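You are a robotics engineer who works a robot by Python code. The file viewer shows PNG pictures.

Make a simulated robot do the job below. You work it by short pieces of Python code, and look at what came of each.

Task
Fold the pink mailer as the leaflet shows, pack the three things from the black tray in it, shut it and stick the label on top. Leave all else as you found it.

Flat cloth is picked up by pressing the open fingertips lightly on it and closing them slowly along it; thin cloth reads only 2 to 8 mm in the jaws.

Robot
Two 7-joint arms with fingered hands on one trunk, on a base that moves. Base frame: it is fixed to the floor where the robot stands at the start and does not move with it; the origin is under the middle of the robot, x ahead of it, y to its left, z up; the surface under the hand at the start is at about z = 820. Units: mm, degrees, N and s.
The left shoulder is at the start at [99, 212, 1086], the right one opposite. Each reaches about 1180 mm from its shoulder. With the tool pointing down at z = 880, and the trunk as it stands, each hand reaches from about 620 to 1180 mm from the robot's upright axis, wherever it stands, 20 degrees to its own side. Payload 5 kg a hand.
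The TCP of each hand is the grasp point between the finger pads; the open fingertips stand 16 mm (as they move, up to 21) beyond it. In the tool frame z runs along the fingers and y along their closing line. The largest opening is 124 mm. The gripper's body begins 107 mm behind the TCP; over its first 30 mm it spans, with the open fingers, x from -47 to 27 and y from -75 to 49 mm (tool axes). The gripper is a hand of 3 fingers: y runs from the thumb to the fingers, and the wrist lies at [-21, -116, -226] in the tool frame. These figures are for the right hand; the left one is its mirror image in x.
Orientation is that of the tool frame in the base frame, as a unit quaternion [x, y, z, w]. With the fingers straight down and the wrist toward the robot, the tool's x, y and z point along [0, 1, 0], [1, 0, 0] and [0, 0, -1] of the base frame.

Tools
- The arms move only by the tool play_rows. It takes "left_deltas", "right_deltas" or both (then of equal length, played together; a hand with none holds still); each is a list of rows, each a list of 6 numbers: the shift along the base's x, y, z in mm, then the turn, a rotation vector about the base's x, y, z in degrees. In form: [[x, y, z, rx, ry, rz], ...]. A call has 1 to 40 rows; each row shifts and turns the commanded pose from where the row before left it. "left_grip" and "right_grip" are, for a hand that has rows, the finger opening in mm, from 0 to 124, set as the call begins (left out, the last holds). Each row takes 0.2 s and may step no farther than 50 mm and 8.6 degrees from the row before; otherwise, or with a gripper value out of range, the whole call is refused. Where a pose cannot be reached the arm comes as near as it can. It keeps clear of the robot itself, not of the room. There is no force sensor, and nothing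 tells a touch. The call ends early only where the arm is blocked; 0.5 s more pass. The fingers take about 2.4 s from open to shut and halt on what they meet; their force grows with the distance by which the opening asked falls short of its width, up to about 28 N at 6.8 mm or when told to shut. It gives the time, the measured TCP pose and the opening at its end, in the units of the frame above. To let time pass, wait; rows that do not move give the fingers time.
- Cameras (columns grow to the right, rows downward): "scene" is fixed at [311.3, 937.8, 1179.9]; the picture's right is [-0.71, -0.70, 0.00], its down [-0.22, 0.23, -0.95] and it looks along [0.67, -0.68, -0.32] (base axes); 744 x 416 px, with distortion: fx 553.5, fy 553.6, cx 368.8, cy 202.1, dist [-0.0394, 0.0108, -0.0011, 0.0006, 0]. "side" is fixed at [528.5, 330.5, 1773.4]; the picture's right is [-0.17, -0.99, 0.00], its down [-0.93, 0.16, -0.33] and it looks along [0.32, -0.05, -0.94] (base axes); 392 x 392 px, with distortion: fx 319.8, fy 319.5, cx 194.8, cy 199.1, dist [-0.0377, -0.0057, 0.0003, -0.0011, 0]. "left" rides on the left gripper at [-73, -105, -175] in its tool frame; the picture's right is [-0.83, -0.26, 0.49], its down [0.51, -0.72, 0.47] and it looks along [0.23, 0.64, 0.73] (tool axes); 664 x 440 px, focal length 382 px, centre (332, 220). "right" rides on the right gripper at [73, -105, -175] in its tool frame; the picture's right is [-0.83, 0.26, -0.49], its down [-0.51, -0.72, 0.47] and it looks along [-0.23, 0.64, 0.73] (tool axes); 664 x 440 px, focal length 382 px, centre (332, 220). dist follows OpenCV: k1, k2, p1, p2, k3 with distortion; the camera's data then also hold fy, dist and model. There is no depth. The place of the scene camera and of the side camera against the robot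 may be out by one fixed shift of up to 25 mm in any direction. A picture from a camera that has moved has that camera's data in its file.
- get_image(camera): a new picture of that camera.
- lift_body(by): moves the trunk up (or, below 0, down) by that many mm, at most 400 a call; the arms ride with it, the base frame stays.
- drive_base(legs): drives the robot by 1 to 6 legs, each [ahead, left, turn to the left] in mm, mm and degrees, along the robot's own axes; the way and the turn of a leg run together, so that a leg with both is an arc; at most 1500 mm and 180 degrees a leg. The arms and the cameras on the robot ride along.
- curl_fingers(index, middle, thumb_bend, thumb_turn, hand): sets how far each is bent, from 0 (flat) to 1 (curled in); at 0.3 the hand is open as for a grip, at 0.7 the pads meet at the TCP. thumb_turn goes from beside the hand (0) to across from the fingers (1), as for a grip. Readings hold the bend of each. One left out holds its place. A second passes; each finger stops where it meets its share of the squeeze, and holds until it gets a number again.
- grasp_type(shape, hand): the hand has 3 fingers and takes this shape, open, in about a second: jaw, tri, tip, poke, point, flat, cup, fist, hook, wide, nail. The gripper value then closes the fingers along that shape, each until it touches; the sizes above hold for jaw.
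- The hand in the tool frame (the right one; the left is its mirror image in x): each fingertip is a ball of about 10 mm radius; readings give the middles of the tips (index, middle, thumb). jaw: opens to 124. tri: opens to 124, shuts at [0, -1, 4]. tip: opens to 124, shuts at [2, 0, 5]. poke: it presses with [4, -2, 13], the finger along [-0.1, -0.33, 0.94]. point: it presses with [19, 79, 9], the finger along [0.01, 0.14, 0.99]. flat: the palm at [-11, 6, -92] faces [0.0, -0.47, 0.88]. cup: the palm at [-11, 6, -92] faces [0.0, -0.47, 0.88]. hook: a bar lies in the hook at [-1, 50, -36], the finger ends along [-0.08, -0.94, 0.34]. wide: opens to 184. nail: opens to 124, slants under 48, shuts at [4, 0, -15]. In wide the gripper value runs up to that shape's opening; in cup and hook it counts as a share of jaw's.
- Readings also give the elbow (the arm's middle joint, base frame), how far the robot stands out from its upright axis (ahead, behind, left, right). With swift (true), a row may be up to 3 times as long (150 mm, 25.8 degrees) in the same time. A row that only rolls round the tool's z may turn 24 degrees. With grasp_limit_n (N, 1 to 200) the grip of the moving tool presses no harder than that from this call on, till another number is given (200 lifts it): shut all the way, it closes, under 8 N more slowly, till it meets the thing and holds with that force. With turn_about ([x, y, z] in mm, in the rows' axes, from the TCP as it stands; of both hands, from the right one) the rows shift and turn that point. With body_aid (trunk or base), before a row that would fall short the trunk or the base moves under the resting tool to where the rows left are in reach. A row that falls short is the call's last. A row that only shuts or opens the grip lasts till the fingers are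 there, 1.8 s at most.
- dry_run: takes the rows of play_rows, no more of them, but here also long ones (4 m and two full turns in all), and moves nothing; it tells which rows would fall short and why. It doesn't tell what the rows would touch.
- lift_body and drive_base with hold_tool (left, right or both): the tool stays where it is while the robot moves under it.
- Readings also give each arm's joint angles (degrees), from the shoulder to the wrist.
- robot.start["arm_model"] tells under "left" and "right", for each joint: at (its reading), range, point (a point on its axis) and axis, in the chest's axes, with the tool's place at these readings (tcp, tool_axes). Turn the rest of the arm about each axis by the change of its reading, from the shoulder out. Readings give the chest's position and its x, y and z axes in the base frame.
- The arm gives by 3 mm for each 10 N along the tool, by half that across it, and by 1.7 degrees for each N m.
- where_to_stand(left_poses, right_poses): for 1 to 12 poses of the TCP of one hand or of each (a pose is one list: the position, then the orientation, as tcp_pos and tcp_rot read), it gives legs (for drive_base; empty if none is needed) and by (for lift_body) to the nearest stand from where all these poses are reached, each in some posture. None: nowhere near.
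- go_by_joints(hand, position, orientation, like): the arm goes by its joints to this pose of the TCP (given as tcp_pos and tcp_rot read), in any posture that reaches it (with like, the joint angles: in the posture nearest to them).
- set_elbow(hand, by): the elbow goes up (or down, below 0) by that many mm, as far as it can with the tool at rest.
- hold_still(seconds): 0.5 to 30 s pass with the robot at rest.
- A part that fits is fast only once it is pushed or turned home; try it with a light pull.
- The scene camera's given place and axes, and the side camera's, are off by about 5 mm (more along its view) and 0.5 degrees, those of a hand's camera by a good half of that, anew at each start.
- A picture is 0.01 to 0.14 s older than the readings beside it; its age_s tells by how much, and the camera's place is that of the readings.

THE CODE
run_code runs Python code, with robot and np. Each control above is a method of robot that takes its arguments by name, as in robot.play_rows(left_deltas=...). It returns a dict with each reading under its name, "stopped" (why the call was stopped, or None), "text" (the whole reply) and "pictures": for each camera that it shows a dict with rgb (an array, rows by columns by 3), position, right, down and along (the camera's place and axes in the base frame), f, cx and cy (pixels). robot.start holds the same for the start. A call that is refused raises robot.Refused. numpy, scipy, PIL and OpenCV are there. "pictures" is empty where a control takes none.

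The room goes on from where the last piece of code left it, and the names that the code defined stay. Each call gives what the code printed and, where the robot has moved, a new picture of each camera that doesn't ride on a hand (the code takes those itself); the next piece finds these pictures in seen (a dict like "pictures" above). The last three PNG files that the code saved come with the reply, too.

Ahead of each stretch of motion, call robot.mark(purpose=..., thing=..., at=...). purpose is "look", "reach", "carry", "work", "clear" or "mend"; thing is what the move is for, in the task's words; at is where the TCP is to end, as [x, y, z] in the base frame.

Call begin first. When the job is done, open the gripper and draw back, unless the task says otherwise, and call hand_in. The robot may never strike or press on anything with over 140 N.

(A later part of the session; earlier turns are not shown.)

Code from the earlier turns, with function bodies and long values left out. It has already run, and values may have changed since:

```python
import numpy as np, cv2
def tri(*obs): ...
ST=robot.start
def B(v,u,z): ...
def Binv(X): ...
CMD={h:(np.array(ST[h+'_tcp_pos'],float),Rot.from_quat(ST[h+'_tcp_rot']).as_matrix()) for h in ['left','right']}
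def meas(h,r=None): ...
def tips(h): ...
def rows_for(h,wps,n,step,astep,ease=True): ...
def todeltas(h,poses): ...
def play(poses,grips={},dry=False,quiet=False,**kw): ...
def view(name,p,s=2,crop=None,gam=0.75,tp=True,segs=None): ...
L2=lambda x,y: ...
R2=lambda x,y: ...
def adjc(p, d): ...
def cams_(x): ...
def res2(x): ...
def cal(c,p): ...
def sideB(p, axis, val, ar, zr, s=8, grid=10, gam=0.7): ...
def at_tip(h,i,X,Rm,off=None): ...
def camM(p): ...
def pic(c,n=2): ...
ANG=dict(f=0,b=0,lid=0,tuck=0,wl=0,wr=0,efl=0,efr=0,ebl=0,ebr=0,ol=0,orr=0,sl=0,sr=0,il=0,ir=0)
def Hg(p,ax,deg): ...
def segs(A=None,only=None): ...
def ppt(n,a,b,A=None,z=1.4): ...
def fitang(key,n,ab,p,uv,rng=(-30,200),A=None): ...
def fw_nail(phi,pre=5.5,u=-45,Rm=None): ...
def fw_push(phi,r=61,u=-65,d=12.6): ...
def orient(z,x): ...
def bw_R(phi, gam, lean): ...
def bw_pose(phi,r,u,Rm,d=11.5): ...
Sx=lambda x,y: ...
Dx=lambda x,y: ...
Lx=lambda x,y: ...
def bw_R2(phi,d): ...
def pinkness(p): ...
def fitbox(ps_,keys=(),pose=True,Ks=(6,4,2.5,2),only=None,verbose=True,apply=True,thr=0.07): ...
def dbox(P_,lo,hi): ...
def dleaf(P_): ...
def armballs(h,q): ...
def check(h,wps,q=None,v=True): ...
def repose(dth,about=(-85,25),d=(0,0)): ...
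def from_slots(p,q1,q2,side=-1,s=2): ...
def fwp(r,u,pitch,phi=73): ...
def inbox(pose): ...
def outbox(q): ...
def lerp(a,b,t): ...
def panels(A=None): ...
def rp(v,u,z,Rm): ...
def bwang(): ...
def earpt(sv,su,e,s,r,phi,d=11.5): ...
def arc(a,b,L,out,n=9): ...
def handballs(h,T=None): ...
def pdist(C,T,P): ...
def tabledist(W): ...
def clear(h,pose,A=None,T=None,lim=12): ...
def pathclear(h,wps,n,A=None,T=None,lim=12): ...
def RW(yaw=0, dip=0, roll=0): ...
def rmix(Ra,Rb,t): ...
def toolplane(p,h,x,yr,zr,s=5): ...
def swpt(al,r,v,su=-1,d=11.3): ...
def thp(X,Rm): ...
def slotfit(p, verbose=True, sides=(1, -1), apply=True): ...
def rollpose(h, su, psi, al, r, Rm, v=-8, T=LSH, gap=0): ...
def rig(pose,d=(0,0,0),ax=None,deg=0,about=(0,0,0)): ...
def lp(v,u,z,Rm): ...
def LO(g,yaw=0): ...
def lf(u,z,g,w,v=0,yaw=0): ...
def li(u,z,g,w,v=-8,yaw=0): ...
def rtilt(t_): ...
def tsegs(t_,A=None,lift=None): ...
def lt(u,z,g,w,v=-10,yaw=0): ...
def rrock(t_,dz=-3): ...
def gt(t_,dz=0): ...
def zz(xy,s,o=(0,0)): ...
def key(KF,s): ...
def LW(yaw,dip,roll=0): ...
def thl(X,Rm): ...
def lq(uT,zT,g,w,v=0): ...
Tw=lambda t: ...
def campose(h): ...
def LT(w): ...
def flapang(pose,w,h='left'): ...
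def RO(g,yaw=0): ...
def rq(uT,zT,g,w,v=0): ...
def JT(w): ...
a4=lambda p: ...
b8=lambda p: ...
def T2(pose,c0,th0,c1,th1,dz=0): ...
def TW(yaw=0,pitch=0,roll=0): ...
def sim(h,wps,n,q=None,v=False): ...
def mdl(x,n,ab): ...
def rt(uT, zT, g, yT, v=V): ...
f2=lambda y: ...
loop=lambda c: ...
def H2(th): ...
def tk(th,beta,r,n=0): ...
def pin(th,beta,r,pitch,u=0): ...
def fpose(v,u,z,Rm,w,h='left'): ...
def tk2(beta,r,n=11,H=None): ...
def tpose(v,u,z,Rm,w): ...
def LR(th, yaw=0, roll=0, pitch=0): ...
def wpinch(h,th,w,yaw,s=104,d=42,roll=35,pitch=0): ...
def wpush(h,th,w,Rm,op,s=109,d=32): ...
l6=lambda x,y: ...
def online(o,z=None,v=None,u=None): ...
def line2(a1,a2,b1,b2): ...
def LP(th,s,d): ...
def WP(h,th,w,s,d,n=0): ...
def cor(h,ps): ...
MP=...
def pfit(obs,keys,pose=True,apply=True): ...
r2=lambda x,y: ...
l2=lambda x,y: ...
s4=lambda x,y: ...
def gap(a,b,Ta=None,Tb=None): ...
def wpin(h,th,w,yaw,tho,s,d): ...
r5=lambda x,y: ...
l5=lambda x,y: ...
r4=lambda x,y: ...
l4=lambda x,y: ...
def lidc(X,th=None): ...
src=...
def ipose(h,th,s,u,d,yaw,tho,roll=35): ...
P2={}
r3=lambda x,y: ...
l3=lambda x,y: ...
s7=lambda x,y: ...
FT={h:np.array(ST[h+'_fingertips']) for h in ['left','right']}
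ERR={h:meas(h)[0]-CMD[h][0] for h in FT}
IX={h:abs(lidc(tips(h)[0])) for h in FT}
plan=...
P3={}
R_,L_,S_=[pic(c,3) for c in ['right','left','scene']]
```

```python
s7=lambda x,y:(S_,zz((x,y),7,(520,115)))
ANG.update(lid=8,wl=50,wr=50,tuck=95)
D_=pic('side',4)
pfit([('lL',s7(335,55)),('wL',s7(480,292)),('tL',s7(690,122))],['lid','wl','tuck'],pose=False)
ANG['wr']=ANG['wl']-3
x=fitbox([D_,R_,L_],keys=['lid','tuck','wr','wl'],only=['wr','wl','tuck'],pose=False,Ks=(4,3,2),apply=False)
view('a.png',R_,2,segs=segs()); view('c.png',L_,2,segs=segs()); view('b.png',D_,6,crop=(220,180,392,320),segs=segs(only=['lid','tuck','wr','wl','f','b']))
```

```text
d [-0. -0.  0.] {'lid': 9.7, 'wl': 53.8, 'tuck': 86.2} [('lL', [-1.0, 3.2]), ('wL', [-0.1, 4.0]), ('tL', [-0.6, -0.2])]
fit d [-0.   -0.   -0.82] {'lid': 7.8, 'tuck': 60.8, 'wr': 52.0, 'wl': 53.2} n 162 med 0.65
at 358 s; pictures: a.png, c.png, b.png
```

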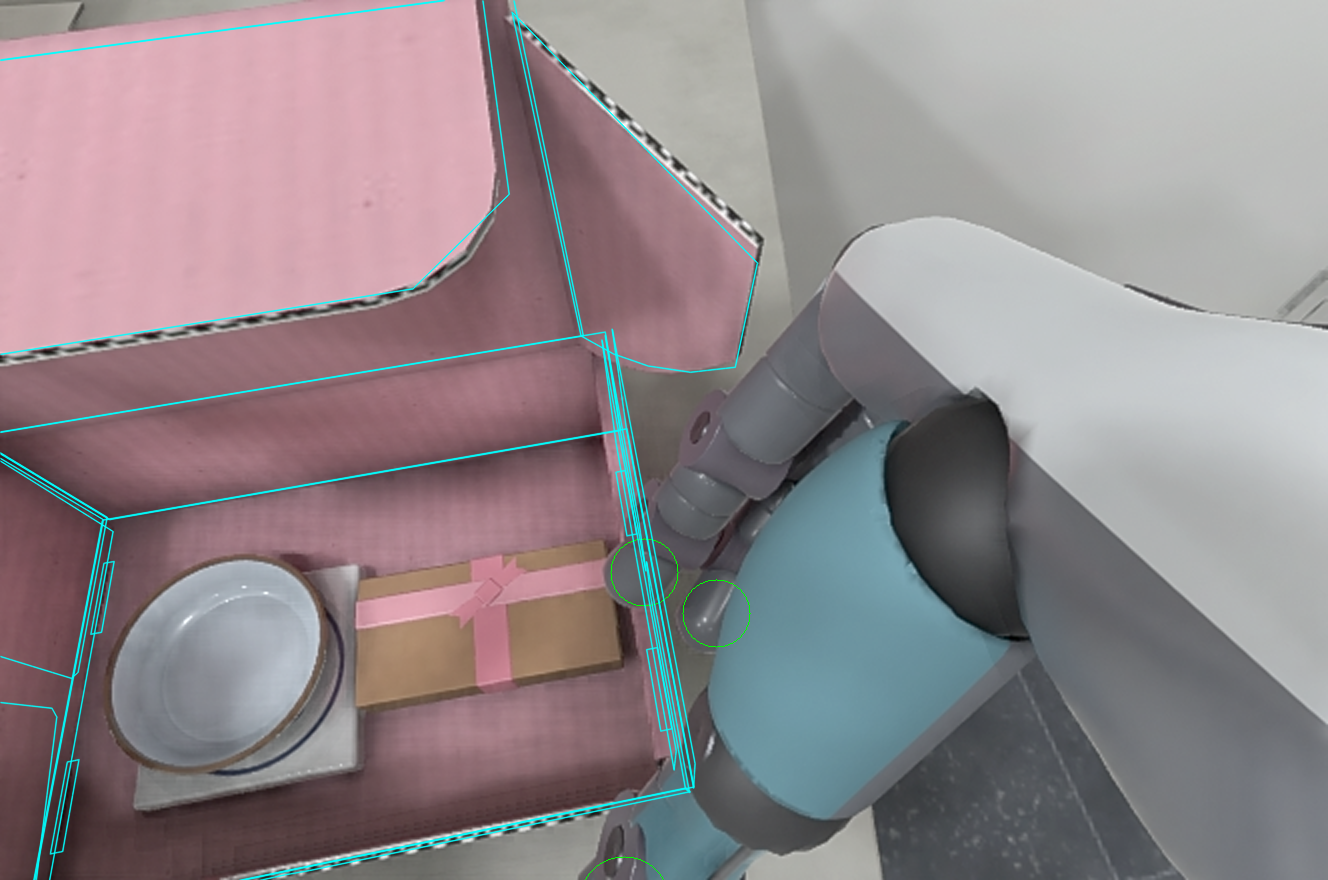

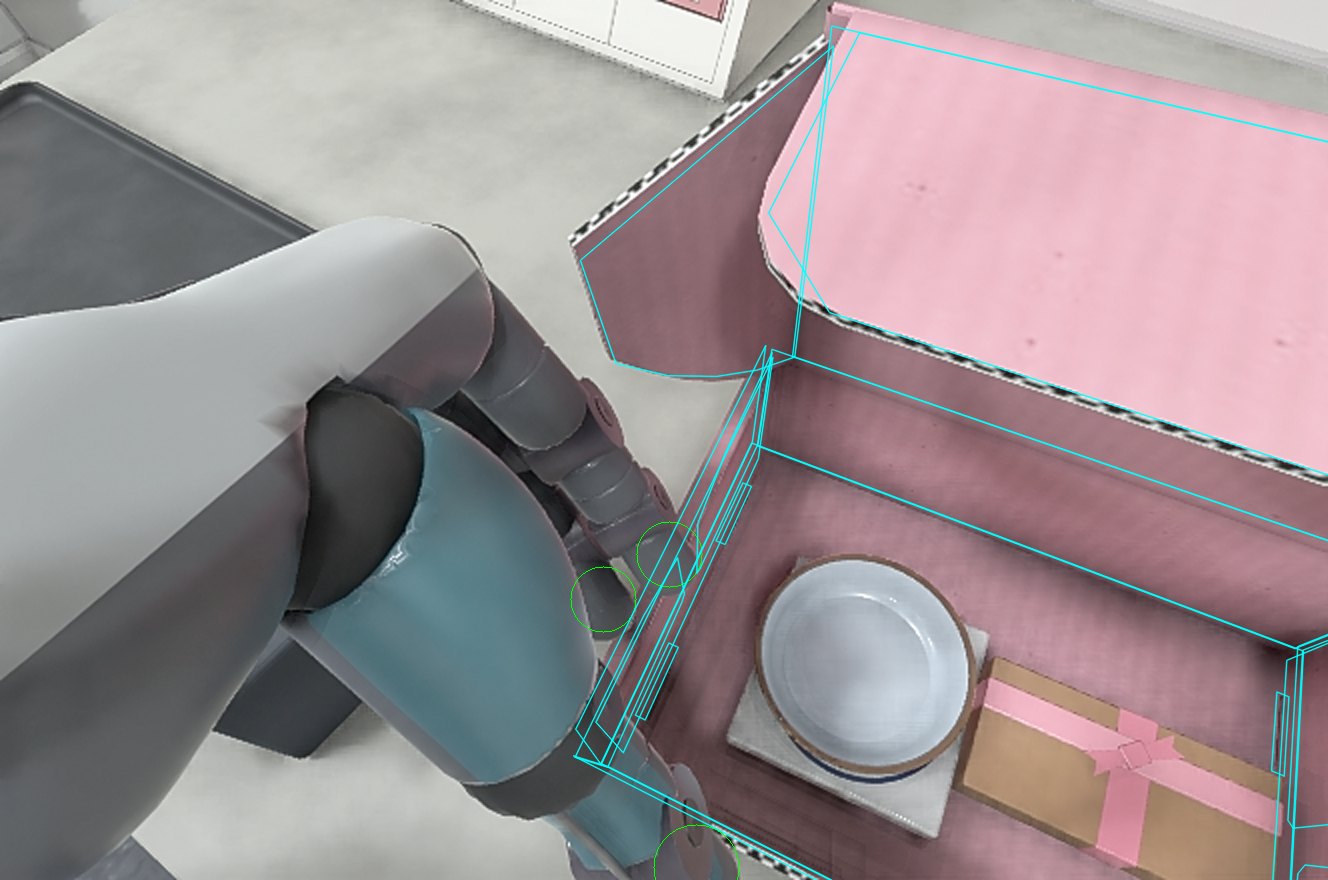

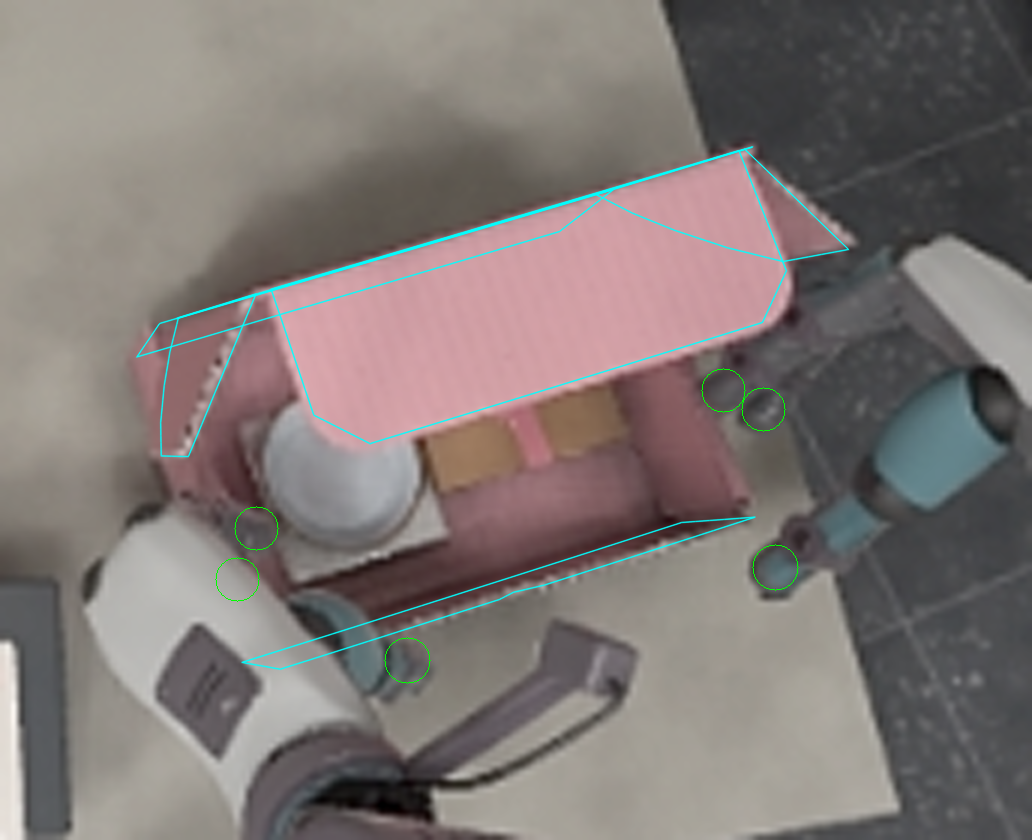

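```python
r2=lambda x,y:(R_,zz((x,y),2)); l2=lambda x,y:(L_,zz((x,y),2)); r3=lambda x,y:(R_,zz((x,y),3,(0,180))); l3=lambda x,y:(L_,zz((x,y),3,(224,180)))
for nm,obs in [('lid L',[l2(834,9),s7(335,55)]),('wing L',[l2(573,240),s7(480,292)]),('wing L low',[l2(614,361),s7(408,540)]),('tuck L tip',[l2(840,322),s7(690,122)]),
 ('gift far R',[r3(905,271),l3(1251,628)]),('gift far L',[r3(535,331),l3(820,447)]),('gift near L',[r3(534,521),l3(772,635)]),('tile near L',[r3(201,670),l3(418,568)]),('tile near R',[r3(537,609),l3(730,712)]),('tile far R',[r3(537,308),l3(811,408)]),('floor L corner',[r3(167,241),l3(479,141)]),('floor R corner',[r3(897,120),l3(1258,443)]),('bow',[r3(732,347),l3(1030,593)])]:
    X,e=tri(*obs); print(nm,Binv(X).round(1),lidc(X).round(1),np.round(e,1))
print('gift near R',online(r3(934,451),z=27))
print('front wall top',[online(o,z=76) for o in [r3(335,778),r3(915,668),l3(400,703),l3(545,775)]])
print('R strip inner',[online(o,z=77) for o in [r3(903,120),r3(950,400),r3(985,595)]],'L strip',[online(o,z=77) for o in [l3(455,75),l3(380,250),l3(258,510)]])
```

```text
lid L [ 52.8 107.4 225.3] [150.9 107.4  -0.3] [0.6 0.1]
wing L [  4.9 148.  188.1] [122.3 148.   53.2] [1.2 0.4]
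wing L low [ 12.9 146.6 133. ] [ 66.6 146.6  54.5] [0.2 0.1]
tuck L tip [-15.4  81.6 215. ] [152.2  81.6  68.7] [0.4 0.1]
gift far R [  14.9 -101.1   24. ] [ -41.2 -101.1   70.8] [0.4 0.3]
gift far L [16.7 -2.8 23. ] [-42.4  -2.8  69.2] [1.4 1.4]
gift near L [-31.5  -2.7  22.2] [-35.2  -2.7 116.9] [0.9 0.9]
tile near L [-50.2  78.1  14.6] [-39.6  78.1 136.6] [2.5 2.2]
tile near R [-50.   -0.2  13. ] [-41.2  -0.2 136.7] [0.6 0.6]
tile far R [27.7 -0.2 15.3] [-52.   -0.2  59.6] [0.  0.1]
floor L corner [ 71.5 108.9   9.2] [-65.2 108.9  17.5] [0.7 0.6]
floor R corner [  66.1 -105.3   15.2] [ -58.5 -105.3   21.8] [0.5 0.5]
bow [  1.9 -54.1  25. ] [-38.  -54.1  83.5] [1. 1.]
gift near R [ -33.9 -101.4   27. ]
front wall top [array([-82.9,  12. ,  76. ]), array([-84.5, -93.5,  76. ]), array([-85.3,  70.6,  76. ]), array([-85. ,  42.2,  76. ])]
R strip inner [array([  30.7, -108.1,   77. ]), array([ -36.6, -108.1,   77. ]), array([ -74.6, -108.5,   77. ])] L strip [array([ 48. , 112.7,  77. ]), array([ -2.7, 110.8,  77. ]), array([-65.3, 110.4,  77. ])]
at 358 s; pictures: none, as the robot has not moved
```

```python
src=src.replace('300.8','303.5').replace('368.5','372').replace('(271,','(275.3,').replace('(296,','(298,').replace('(218,','(219.7,'); exec(src)
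MP.update({'lR':lambda A:ppt('lid',303.5,-108,A),'lL':lambda A:ppt('lid',303.5,108,A),'tL':lambda A:ppt('tuck',372,80,A),'tR':lambda A:ppt('tuck',372,-80,A),'wR':lambda A:ppt('wr',275.3,-174.3,A),'wL':lambda A:ppt('wl',275.3,174.3,A)})
ANG.update(lid=9.6,wl=53,wr=51,tuck=89.5)
OFF={'left':np.array([0.3,-0.6,-0.3]),'right':np.array([1.4,-1.1,-0.8])}
def hpose(h,th,s,u,fw,yaw=-30,roll=12,dth=0,w=43):
    sg=1 if h=='left' else -1; Rm=LR(th+dth,sg*yaw,-sg*roll); P=LP(th,s,fw)
    return cor(h,(B(P[0],sg*u,P[1])-Rm@[0,-10-w/2,4.5],Rm))
PA={};PB={}
for h in FT:
    sg=1 if h=='left' else -1; y0={'left':40,'right':25}[h]
    wps=[(B(-28,sg*150,140),LR(97,sg*(y0-16),-sg*30)),(B(0,sg*188,170),LR(88,sg*(y0-42),-sg*22)),hpose(h,80.4,110,185,22,yaw=-27,roll=14),hpose(h,80.4,107,153,22)]
    PA[h]=rows_for(h,wps,11,40,7.5)
    PB[h]=[hpose(h,t,106,u,fw) for t,u,fw in [(80.4,141,26),(79.5,130,32),(78.5,120,36.5),(78,114.5,38.5)]]
    for k,ps in enumerate(PA[h]): 
        T=FT[h]*[1 if h=='right' else -1,1,1]; f=min(1,(k+1)/5); T=T*(1-f)+JT(43)*f
        print(h,k,Binv(ps[0]).round(),clear(h,ps,None,T,13))
    for ps,(t,w) in zip(PB[h],[(80.4,56),(79.5,73),(78.5,87),(78,96)]):
        print('  B',Binv(ps[0]).round(),clear(h,ps,{'lid':90-t,'wl':w,'wr':w},JT(43),13))
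    PC=[hpose(h,t,106,114.5,38.5,dth=d) for t,d in [(60,4),(45,8),(31,12)]]
    for ps,t in zip(PC,(60,45,31)): print('  C',Binv(ps[0]).round(),lidc(ps[0]+ps[1]@[-sg*8.7,31.5,4.5],t).round(),clear(h,ps,{'lid':90-t,'wl':95,'wr':95},JT(43),13))
    check(h,PA[h][2::3]+PB[h][-1:]+PC)
play({h:PA[h]+PB[h] for h in FT},dry=True)
```

```text
left 0 [-36. 124. 116.] {'wl': ('ix4', 8)}
left 1 [-31. 141. 132.] {'wl': ('ix6', 4)}
left 2 [-24. 155. 144.] {'wl': ('ix8', 3)}
left 3 [-16. 166. 153.] {'wl': ('ix8', 5)}
left 4 [ -8. 177. 161.] {}
left 5 [ -0. 188. 170.] {}
left 6 [ 18. 184. 176.] {}
left 7 [ 37. 179. 182.] {}
left 8 [ 55. 175. 188.] {}
left 9 [ 65. 158. 189.] {}
left 10 [ 65. 139. 188.] {}
  B [ 61. 127. 186.] {'wl': ('th8', 4)}
  B [ 53. 116. 185.] {'lid': ('ix8', 7), 'wl': ('th8', 3)}
  B [ 47. 106. 183.] {'lid': ('ix8', 3), 'wl': ('th8', 1)}
  B [ 44. 100. 183.] {'lid': ('ix8', 1), 'wl': ('th8', 2)}
  C [ 14. 100. 165.] [105.  76. -12.] {'lid': ('ix8', 1), 'wl': ('th8', 1)}
  C [ -5. 100. 145.] [101.  76. -12.] {'lid': ('ix8', 1), 'wl': ('th8', 1)}
  C [-17. 100. 122.] [ 98.  76. -11.] {'lid': ('ix8', 1), 'wl': ('th8', 1), 'ol': ('th8', 11), 'il': ('th8', 11)}
[-24. 155. 144.] [ 29.  28.  -9. 134.  23. -95.  65.] err 0.0 elb [154. 435. 894.] {}
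[ -0. 188. 170.] [ 32.  36.  -5. 129.  41. -85.  42.] err 0.0 elb [165. 493. 934.] {}
[ 55. 175. 188.] [ 42.  38. -11. 120.  49. -80.  18.] err 0.0 elb [226. 502. 966.] {}
[ 44. 100. 183.] [ 45.  34. -19. 122.  42. -80.  16.] err 0.0 elb [252. 469. 954.] {}
[ 14. 100. 165.] [ 33.  35. -17. 131.  30. -67.  14.] err 0.0 elb [174. 477. 925.] {}
[ -5. 100. 145.] [ 23.  34. -16. 134.  19. -53.  11.] err 0.0 elb [104. 470. 905.] {}
[-17. 100. 122.] [ 14.  31. -15. 133.   9. -38.   8.] err 0.0 elb [ 40. 451. 890.] {}
right 0 [ -38. -127.  114.] {'wr': ('ix3', 3)}
right 1 [ -33. -139.  127.] {'wr': ('ix5', -3)}
right 2 [ -27. -151.  141.] {'wr': ('ix6', -5)}
right 3 [ -21. -160.  148.] {'wr': ('ix8', -4)}
right 4 [ -14. -169.  155.] {'wr': ('ix8', -1)}
right 5 [  -7. -178.  162.] {'wr': ('ix8', 8)}
right 6 [  -0. -188.  170.] {}
right 7 [  26. -181.  179.] {}
right 8 [  53. -173.  188.] {}
right 9 [  64. -153.  190.] {}
right 10 [  64. -137.  188.] {'wr': ('th8', 10)}
  B [  60. -125.  186.] {'lid': ('ix8', 12), 'wr': ('th8', 1)}
  B [  52. -114.  185.] {'lid': ('ix8', 7), 'wr': ('th8', 1)}
  B [  46. -104.  184.] {'lid': ('ix8', 2), 'wr': ('th8', -1)}
  B [ 43. -98. 183.] {'lid': ('ix8', 0), 'wr': ('th8', 0)}
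  C [ 13. -98. 166.] [106. -74. -11.] {'lid': ('ix8', 0), 'wr': ('th8', -1)}
  C [ -6. -98. 145.] [102. -74. -11.] {'lid': ('ix8', 1), 'wr': ('th8', -1)}
  C [-18. -98. 122.] [ 99. -74. -11.] {'lid': ('ix8', 0), 'wr': ('th8', -1), 'or': ('th8', 12), 'ir': ('th8', 11)}
[ -27. -151.  141.] [ 44.  39. -26. 123.  45. -79.  58.] err 0.0 elb [ 232. -502.  970.] {}
[  -7. -178.  162.] [ 48.  42. -26. 118.  58. -74.  33.] err 0.0 elb [ 252. -522. 1000.] {}
[  53. -173.  188.] [ 57.  39. -30. 111.  59. -72.  13.] err 0.0 elb [ 306. -501. 1020.] {}
[ 43. -98. 183.] [ 58.  35. -36. 115.  50. -72.  15.] err 0.0 elb [ 323. -466. 1003.] {}
[ 13. -98. 166.] [ 47.  38. -34. 124.  38. -59.  13.] err 0.0 elb [ 253. -489.  971.] {}
[ -6. -98. 145.] [ 37.  39. -31. 128.  26. -47.  11.] err 0.0 elb [ 189. -495.  945.] {}
[-18. -98. 122.] [ 27.  37. -29. 128.  16. -34.   8.] err 0.0 elb [ 129. -487.  921.] {}
every row is in reach
left fingertips at the last pose, as now bent (base frame): [[677.0, 135.0, 999.0], [684.0, 157.0, 997.0], [611.0, 182.0, 986.0]]
right fingertips at the last pose, as now bent (base frame): [[695.0, -39.0, 1000.0], [708.0, -60.0, 999.0], [644.0, -102.0, 988.0]]
at 358 s; pictures: scene, side
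```

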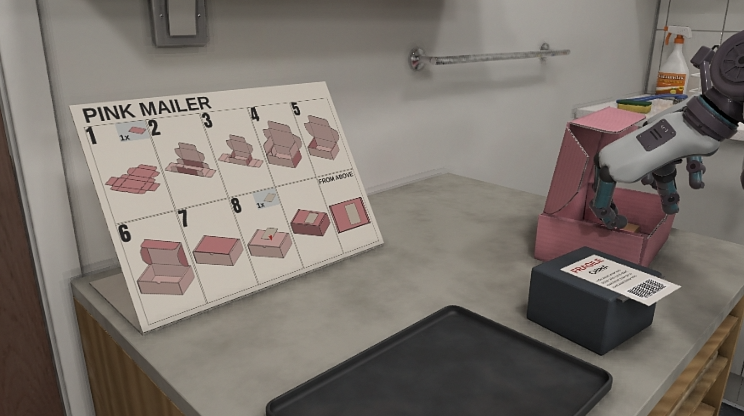

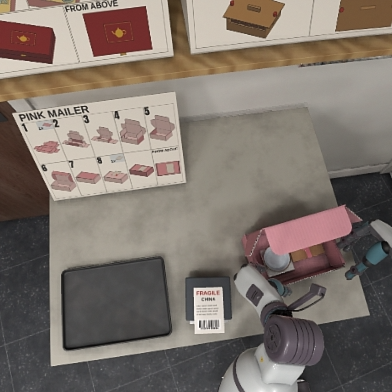

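```python
ok=True
for h in FT:
    sg=1 if h=='left' else -1; y0={'left':40,'right':25}[h]
    wps=[(B(-54,sg*160,130),LR(98,sg*(y0-12),-sg*31)),(B(-20,sg*205,163),LR(89,sg*(y0-34),-sg*24)),hpose(h,80.4,110,192,24,yaw=-24,roll=15),hpose(h,80.4,107,153,22)]
    PA[h]=rows_for(h,wps,11,40,7.5)
    for k,ps in enumerate(PA[h]):
        T=FT[h]*[1 if h=='right' else -1,1,1]; f=min(1,(k+1)/3); T=T*(1-f)+JT(43)*f; c=clear(h,ps,None,T,13)
        if c: print(h,k,Binv(ps[0]).round(),c); ok&=min(v[1] for v in c.values())>6
    check(h,PA[h][1:7:2])
print(ok)
if ok:
    robot.mark(purpose='mend',thing='wings and lid of the pink mailer',at=PB['left'][-1][0].tolist())
    play({h:PA[h]+PB[h] for h in FT},{'left':43,'right':43})
    ANG.update(lid=12,wl=96,wr=96)
    for h in FT: print(h,[lidc(t).round(1).tolist() for t in tips(h)],ST[h+'_fingertips'])
    R_,L_,S_=[pic(c,3) for c in ['right','left','scene']]
    view('a.png',R_,2,segs=segs()); view('c.png',L_,2,segs=segs()); view('b.png',pic('side',3),6,crop=(220,180,392,320),segs=segs(only=['lid','tuck','wr','wl','f','b']))
```

```text
[-54. 158. 129.] [ 25.  27.  -9. 138.  17. -98.  72.] err 0.0 elb [124. 423. 881.] {}
[-32. 189. 151.] [ 26.  33.  -4. 135.  30. -89.  58.] err 0.0 elb [127. 474. 911.] {}
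[ -2. 200. 169.] [ 30.  38.  -4. 130.  40. -83.  43.] err 0.0 elb [151. 505. 939.] {}
right 0 [ -45. -132.  113.] {'wr': ('ix4', 9)}
right 10 [  64. -137.  188.] {'wr': ('th8', 10)}
[ -51. -152.  125.] [ 40.  40. -26. 127.  40. -81.  67.] err 0.0 elb [ 208. -506.  961.] {}
[ -39. -180.  144.] [ 42.  44. -24. 124.  50. -75.  51.] err 0.0 elb [ 213. -533.  989.] {}
[ -21. -204.  162.] [ 45.  46. -23. 119.  59. -71.  34.] err 0.0 elb [ 226. -546. 1010.] {}
True
t 362.0
left box [ 44.3  99.6 181.9] err [ 0.2 -0.6 -0.7] [-0.  -0.2 -0. ] w 43.9 tips [[66.9, 76.0, 183.5], [79.4, 97.4, 181.0], [16.9, 116.6, 173.2]] elb [251.7, 488.6, 971.1] q [46.0, 37.0, -22.0, 122.0, 43.0, -77.0, 19.0]
right box [  45.7 -100.1  182.9] err [ 2.6 -1.8 -0.2] [-0.1 -0.1  0. ] w 43.6 tips [[68.4, -76.9, 184.1], [81.1, -97.6, 183.3], [18.1, -117.8, 172.4]] elb [325.2, -475.5, 1013.1] q [59.0, 36.0, -38.0, 115.0, 51.0, -70.0, 15.0]
left [[106.9, 76.0, -11.6], [101.8, 97.4, -23.2], [107.2, 116.6, 39.4]] [[-8.3, 31.2, 5.1], [16.5, 30.6, 5.0], [1.0, -33.3, 2.6]]
right [[107.2, -76.9, -13.2], [103.8, -97.6, -25.4], [106.2, -117.8, 38.5]] [[7.9, 31.1, 5.3], [-16.3, 31.3, 3.7], [-1.6, -34.1, 4.3]]
at 362 s; pictures: scene, side, a.png, c.png, b.png
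```

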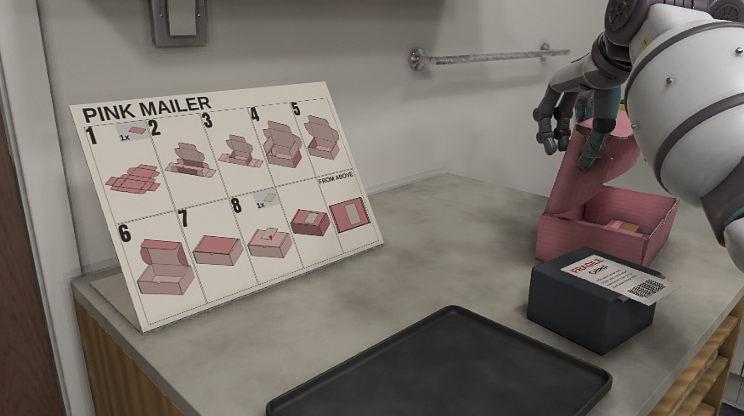

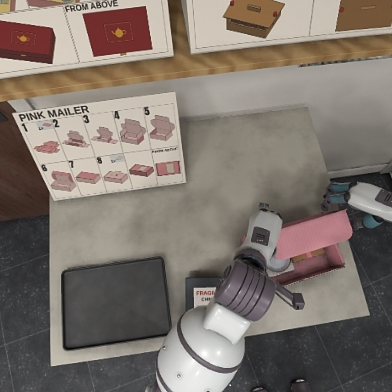

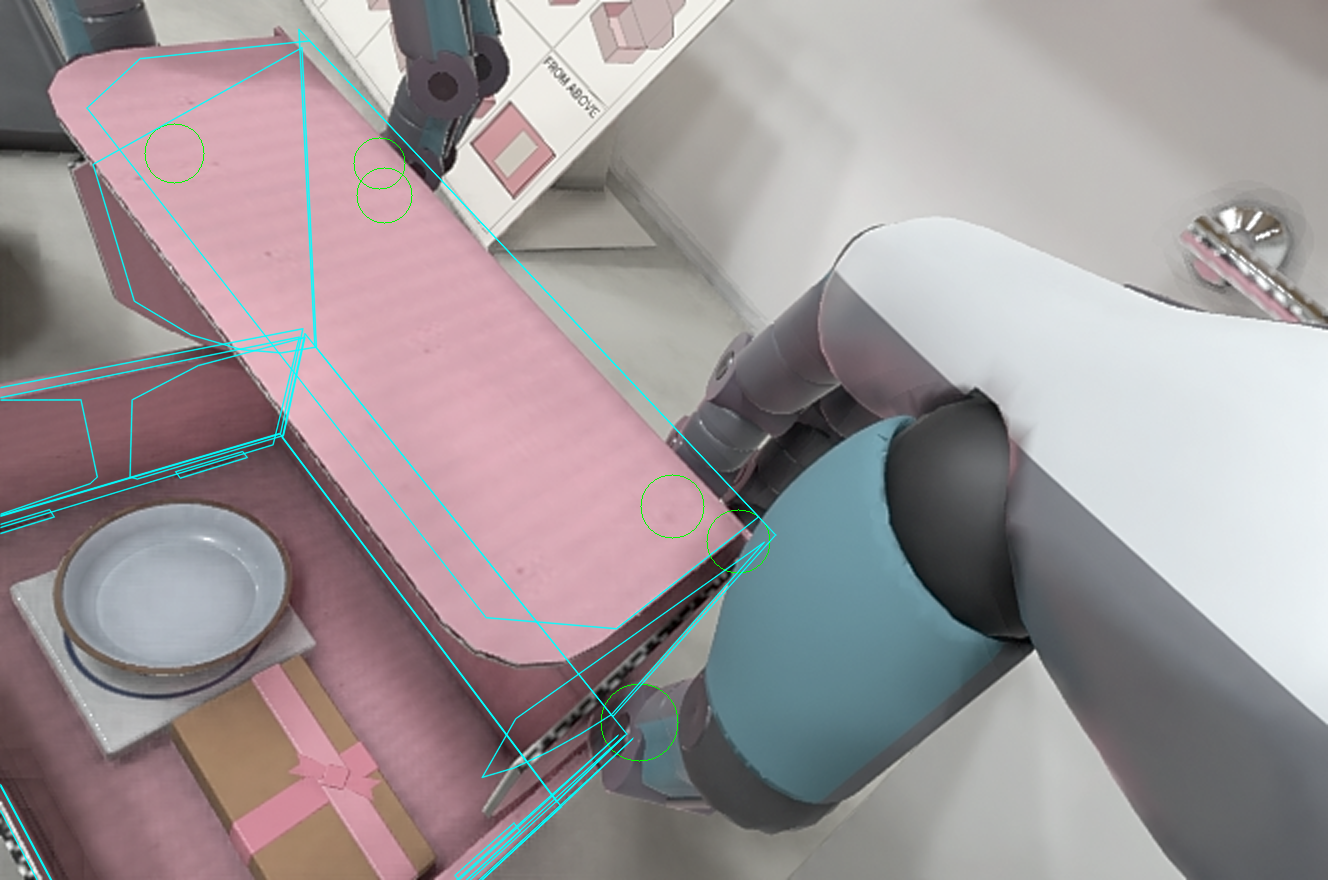

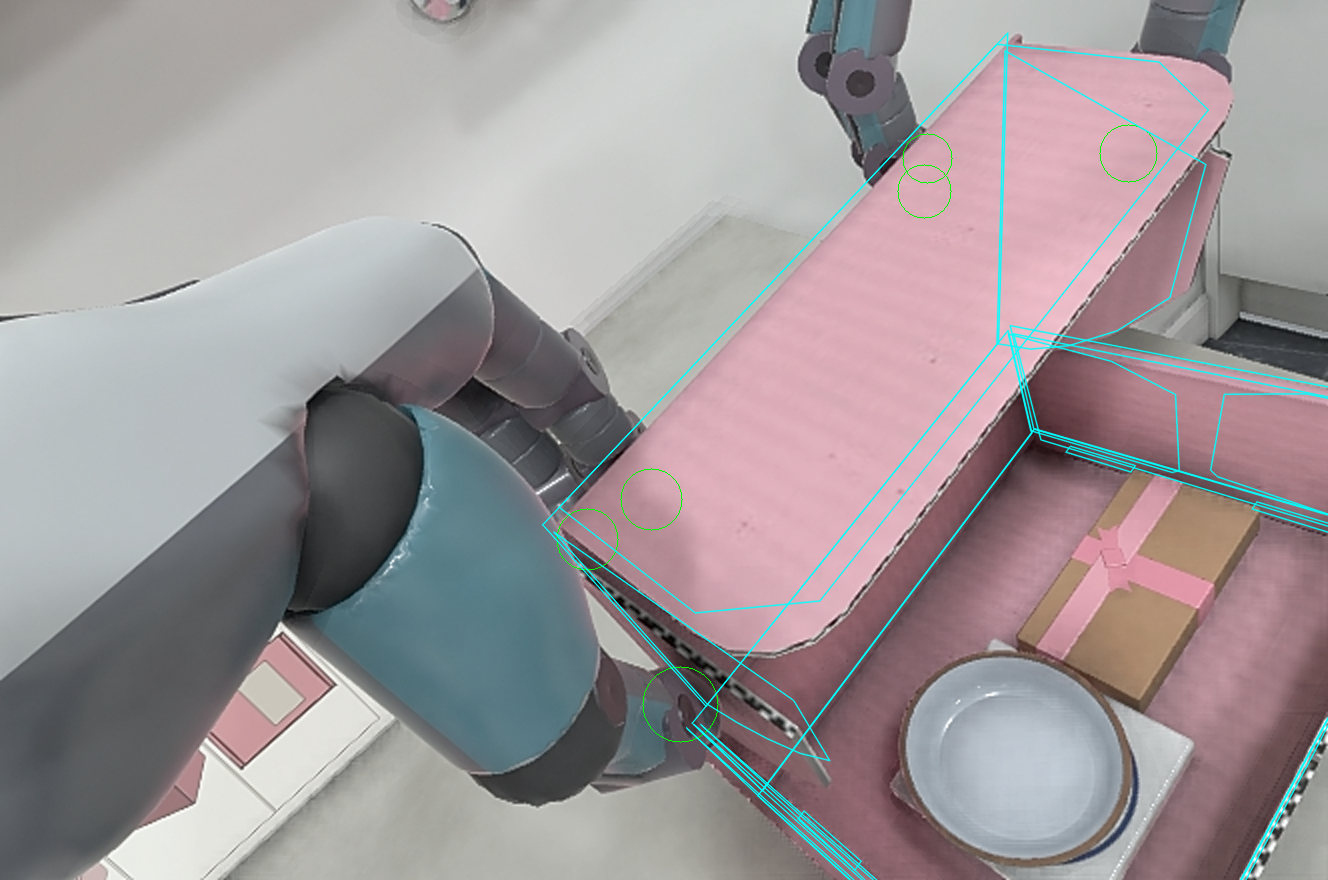

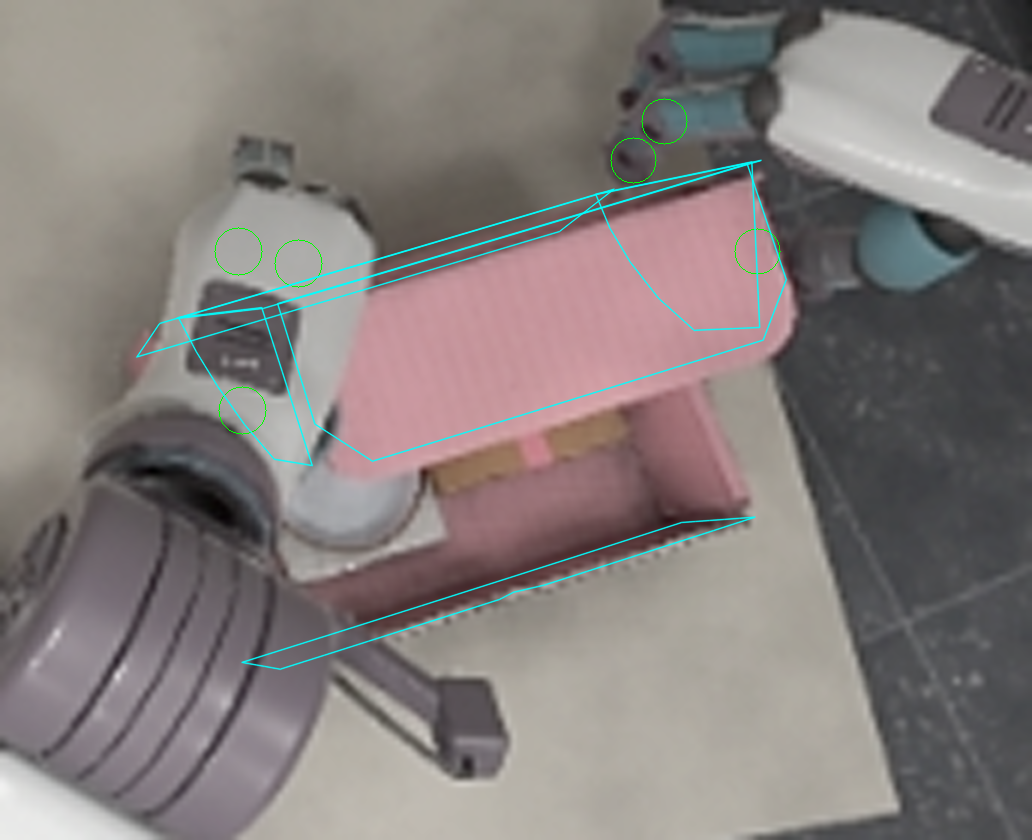

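```python
MP['wRl']=lambda A:ppt('wr',219.7,-174.3,A); MP['wLl']=lambda A:ppt('wl',219.7,174.3,A)
pfit([('wR',r2(517,765)),('wRl',r2(487,813)),('wL',l2(795,733)),('wLl',l2(828,782)),('wL',r2(78,165)),('wR',l2(1227,154)),('lL',r2(277,29)),('lR',l2(1019,36))],['lid','wl','wr'],pose=False)
if min(ANG['wl'],ANG['wr'])>89.5:
    du={'left':(ANG['wl']-95)*0.65,'right':(ANG['wr']-95)*0.65}; print(du)
    PC={h:[hpose(h,t,106,114.5+du[h],38.5,dth=d) for t,d in [(75,0.5),(69,2),(61.5,4),(54,6),(46.5,8),(39.5,10),(34,11.3),(31,12)]] for h in FT}
    robot.mark(purpose='work',thing='lid of the pink mailer',at=PC['left'][-1][0].tolist())
    play(PC)
    ANG.update(lid=59,wl=94,wr=94)
    for h in FT: print(h,[lidc(t).round(1).tolist() for t in tips(h)],ST[h+'_fingertips'])
    R_,L_,S_=[pic(c,3) for c in ['right','left','scene']]
    view('a.png',R_,2,segs=segs(only=['lid','tuck','f','or'])); view('c.png',L_,2,segs=segs(only=['lid','tuck','f','ol'])); view('b.png',S_,7,crop=(520,115,695,285),tp=True,gam=0.7,segs=segs(only=['lid','tuck','ol','f']))
```

```text
d [0. 0. 0.] {'lid': 13.8, 'wl': 92.1, 'wr': 89.2} [('wR', [0.8, -0.4]), ('wRl', [1.0, -1.1]), ('wL', [0.5, -0.6]), ('wLl', [-0.1, -0.3]), ('wL', [-2.1, -0.4]), ('wR', [1.5, 0.7]), ('lL', [1.8, 0.2]), ('lR', [1.0, -0.8])]
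at 362 s; pictures: none, as the robot has not moved
```

```python
du={'left':-2.0,'right':-3.6}
PC={h:[hpose(h,t,106,114.5+du[h],38.5,dth=d) for t,d in [(76,0.3),(70,2),(62.5,4),(55,6),(47.5,8),(40,10),(34,11.3),(31,12)]] for h in FT}
robot.mark(purpose='work',thing='lid of the pink mailer',at=PC['left'][-1][0].tolist())
play(PC)
ANG.update(lid=59,wl=94,wr=94)
for h in FT: print(h,[lidc(t).round(1).tolist() for t in tips(h)],ST[h+'_fingertips'])
R_,L_,S_=[pic(c,3) for c in ['right','left','scene']]
view('a.png',R_,2,segs=segs(only=['lid','tuck','f','or'])); view('c.png',L_,2,segs=segs(only=['lid','tuck','f','ol'])); view('b.png',S_,7,crop=(520,115,695,285),tp=True,gam=0.7,segs=segs(only=['lid','tuck','ol','f']))
```

```text
t 364.2
left box [-18.1  97.7 121.6] err [-0.7 -0.5 -0.1] [-0.2  0.2 -0.2] w 43.4 tips [[0.3, 73.6, 135.6], [11.3, 95.4, 140.7], [-35.9, 113.2, 98.3]] elb [52.1, 480.1, 910.7] q [16.0, 35.0, -18.0, 133.0, 5.0, -38.0, 15.0]
right box [-14.3 -96.9 123.2] err [ 4.1 -2.2  1. ] [-0.  -0.1  0. ] w 43.3 tips [[3.6, -73.7, 137.3], [14.4, -94.4, 143.9], [-32.2, -111.6, 99.0]] elb [141.6, -501.4, 937.9] q [29.0, 39.0, -32.0, 127.0, 13.0, -33.0, 14.0]
left [[96.9, 73.6, -10.8], [90.1, 95.4, -20.8], [108.7, 113.2, 39.8]] [[-8.4, 31.8, 5.8], [16.5, 30.6, 5.0], [-0.5, -33.0, 3.1]]
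right [[94.9, -73.7, -13.9], [89.0, -94.4, -25.1], [105.8, -111.6, 37.4]] [[7.9, 31.1, 5.3], [-16.3, 31.3, 3.7], [1.5, -33.2, 3.8]]
at 364 s; pictures: scene, side, a.png, c.png, b.png
```

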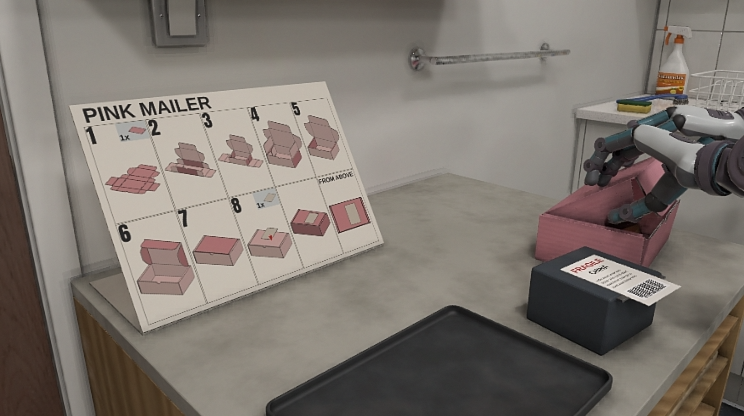

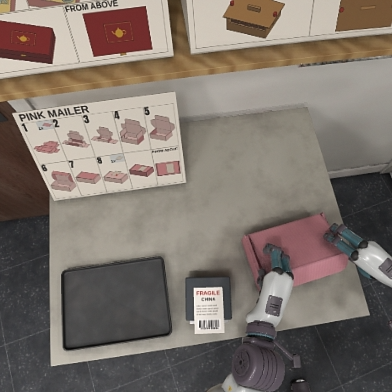

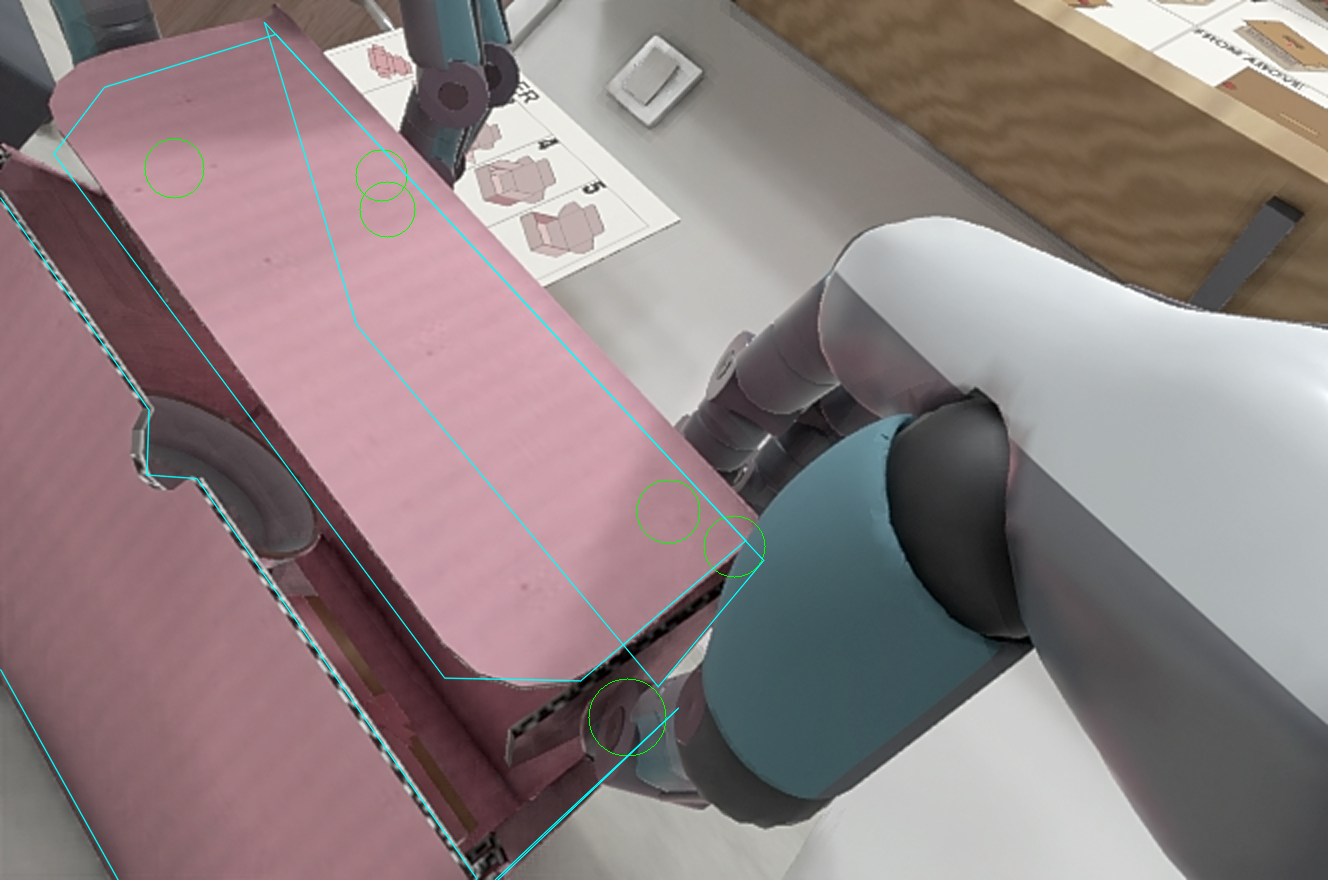

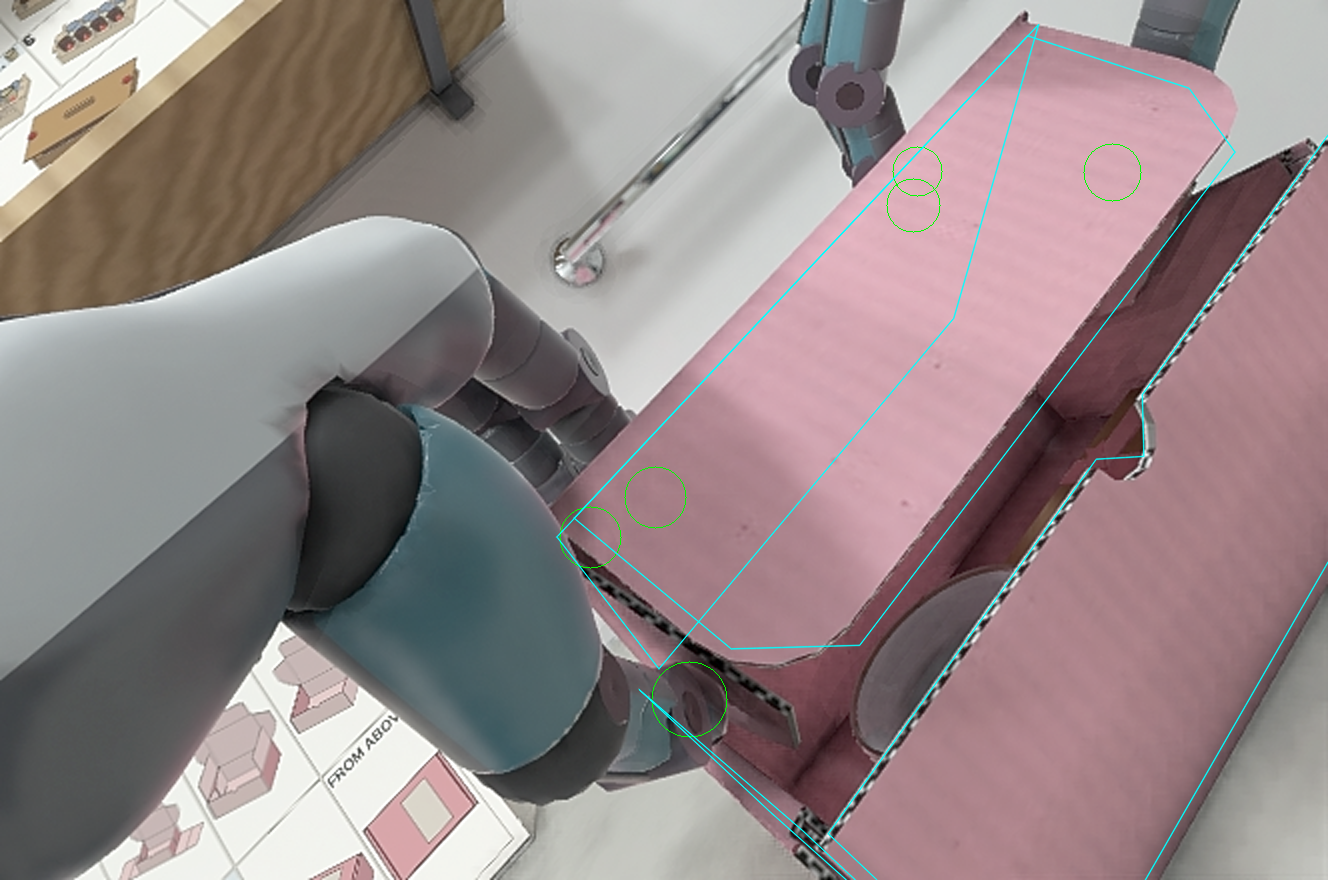

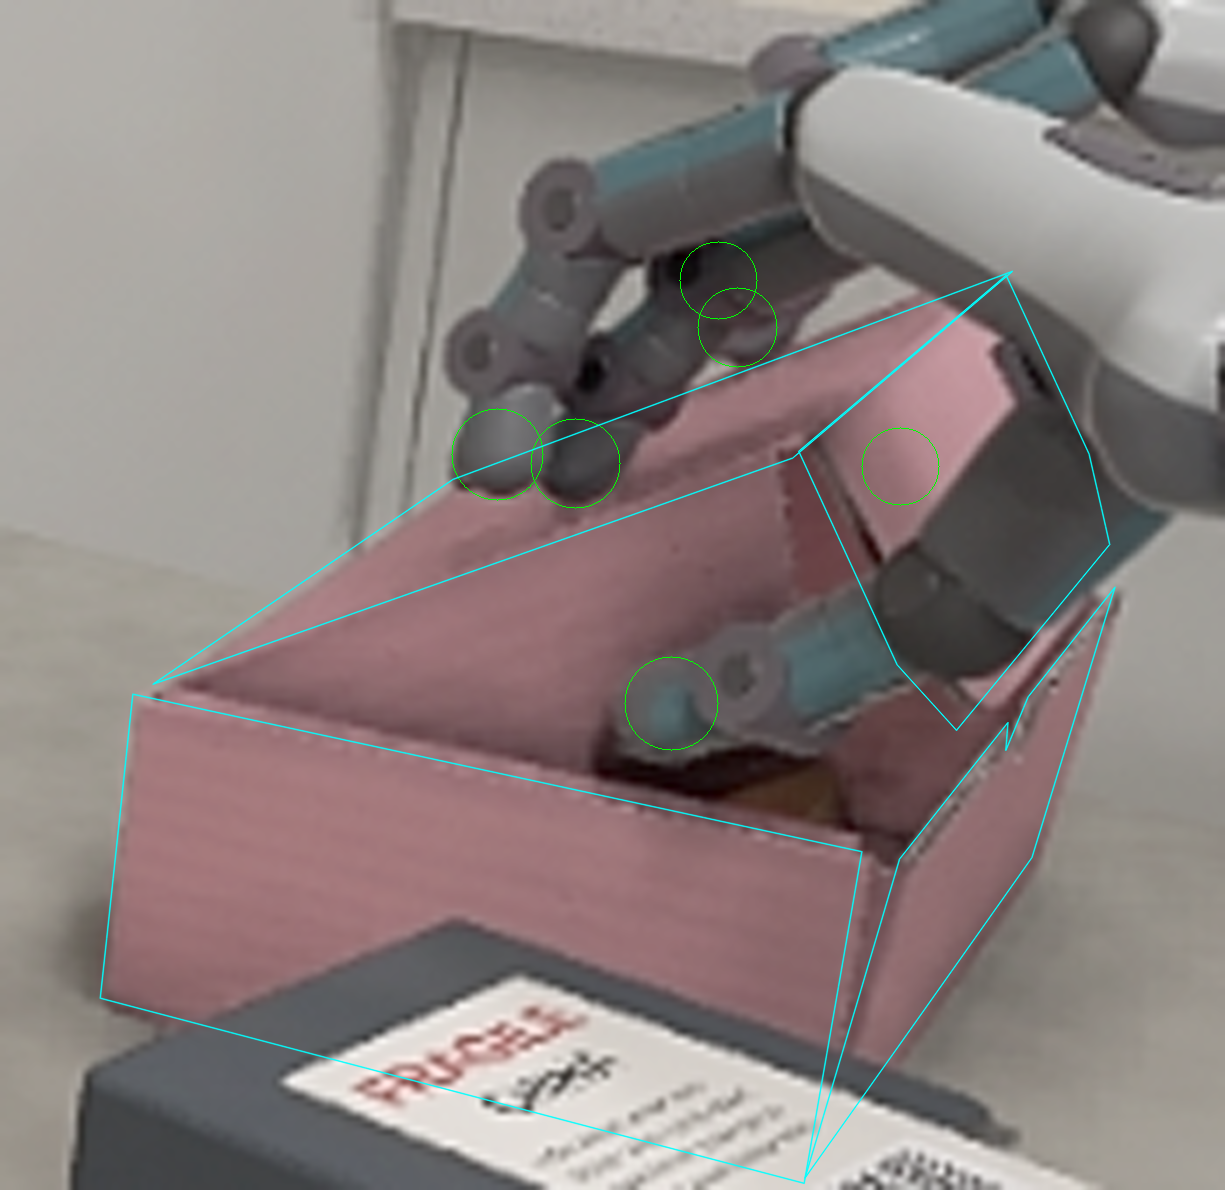

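```python
pts={}
for nm,obs in [('notch L',[r2(150,409),l2(1098,463)]),('notch R',[r2(203,480),l2(1140,400)]),('sp1',[r2(430,353),l2(936,365)]),('sp2',[r2(267,260),l2(905,503)]),('sp3',[r2(524,587),l2(1155,108)]),('sp4',[r2(187,99),l2(744,527)]),('sp5',[r2(438,328),l2(950,228)]),('lid L',[r2(277,7),l2(553,520)]),('lid R',[r2(767,535),l2(1024,13)])]:
    X,e=tri(*obs); pts[nm]=X; p=Binv(X); print(nm,p.round(1),lidc(X,32).round(1),'R',np.hypot(p[0]-77.8,p[2]-76.5).round(1),np.round(e,1))
pfit([('lL',r2(277,7)),('lR',l2(1024,13)),('tR',r2(450,660)),('tL',l2(845,632)),('tL',r2(68,138)),('tR',l2(1222,145)),('wR',r2(512,733)),('wL',l2(790,708))],['lid','tuck','wl','wr'],pose=False)
```

```text
notch L [-84.8  11.4  75.5] [137.4  11.4  87. ] R 162.6 [1.5 1.4]
notch R [-83.2 -10.9  75.1] [135.7 -10.9  86.5] R 161.0 [1.5 1.4]
sp1 [-42.1  -2.7 115.5] [122.4  -2.7  30.5] R 126.1 [15.7 15. ]
sp2 [-59.3  42.8 103.3] [130.5  42.8  49.9] R 139.7 [14.4 15.3]
sp3 [-80.9 -80.7 117.5] [156.3 -80.7  49.3] R 163.9 [0.5 0.4]
sp4 [-73.8  79.9 126.9] [155.3  79.9  37.6] R 159.8 [0.4 0.4]
sp5 [-68.3 -17.5 135.8] [155.3 -17.5  27.1] R 157.7 [0.8 0.7]
lid L [-52.7 105.5 158.4] [154.1 105.5  -0.3] R 154.1 [2.2 2.8]
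lid R [ -52.5 -104.2  158.8] [ 154.1 -104.2   -0.7] R 154.1 [1.1 0.8]
d [-0.  0. -0.] {'lid': 57.4, 'tuck': 87.6, 'wl': 95.8, 'wr': 97.6} [('lL', [-0.0, 3.0]), ('lR', [0.6, 1.9]), ('tR', [-0.0, -3.5]), ('tL', [1.8, -4.3]), ('tL', [0.8, 1.3]), ('tR', [-1.2, -0.9]), ('wR', [-0.6, 0.3]), ('wL', [1.0, 0.5])]
at 364 s; pictures: none, as the robot has not moved
```

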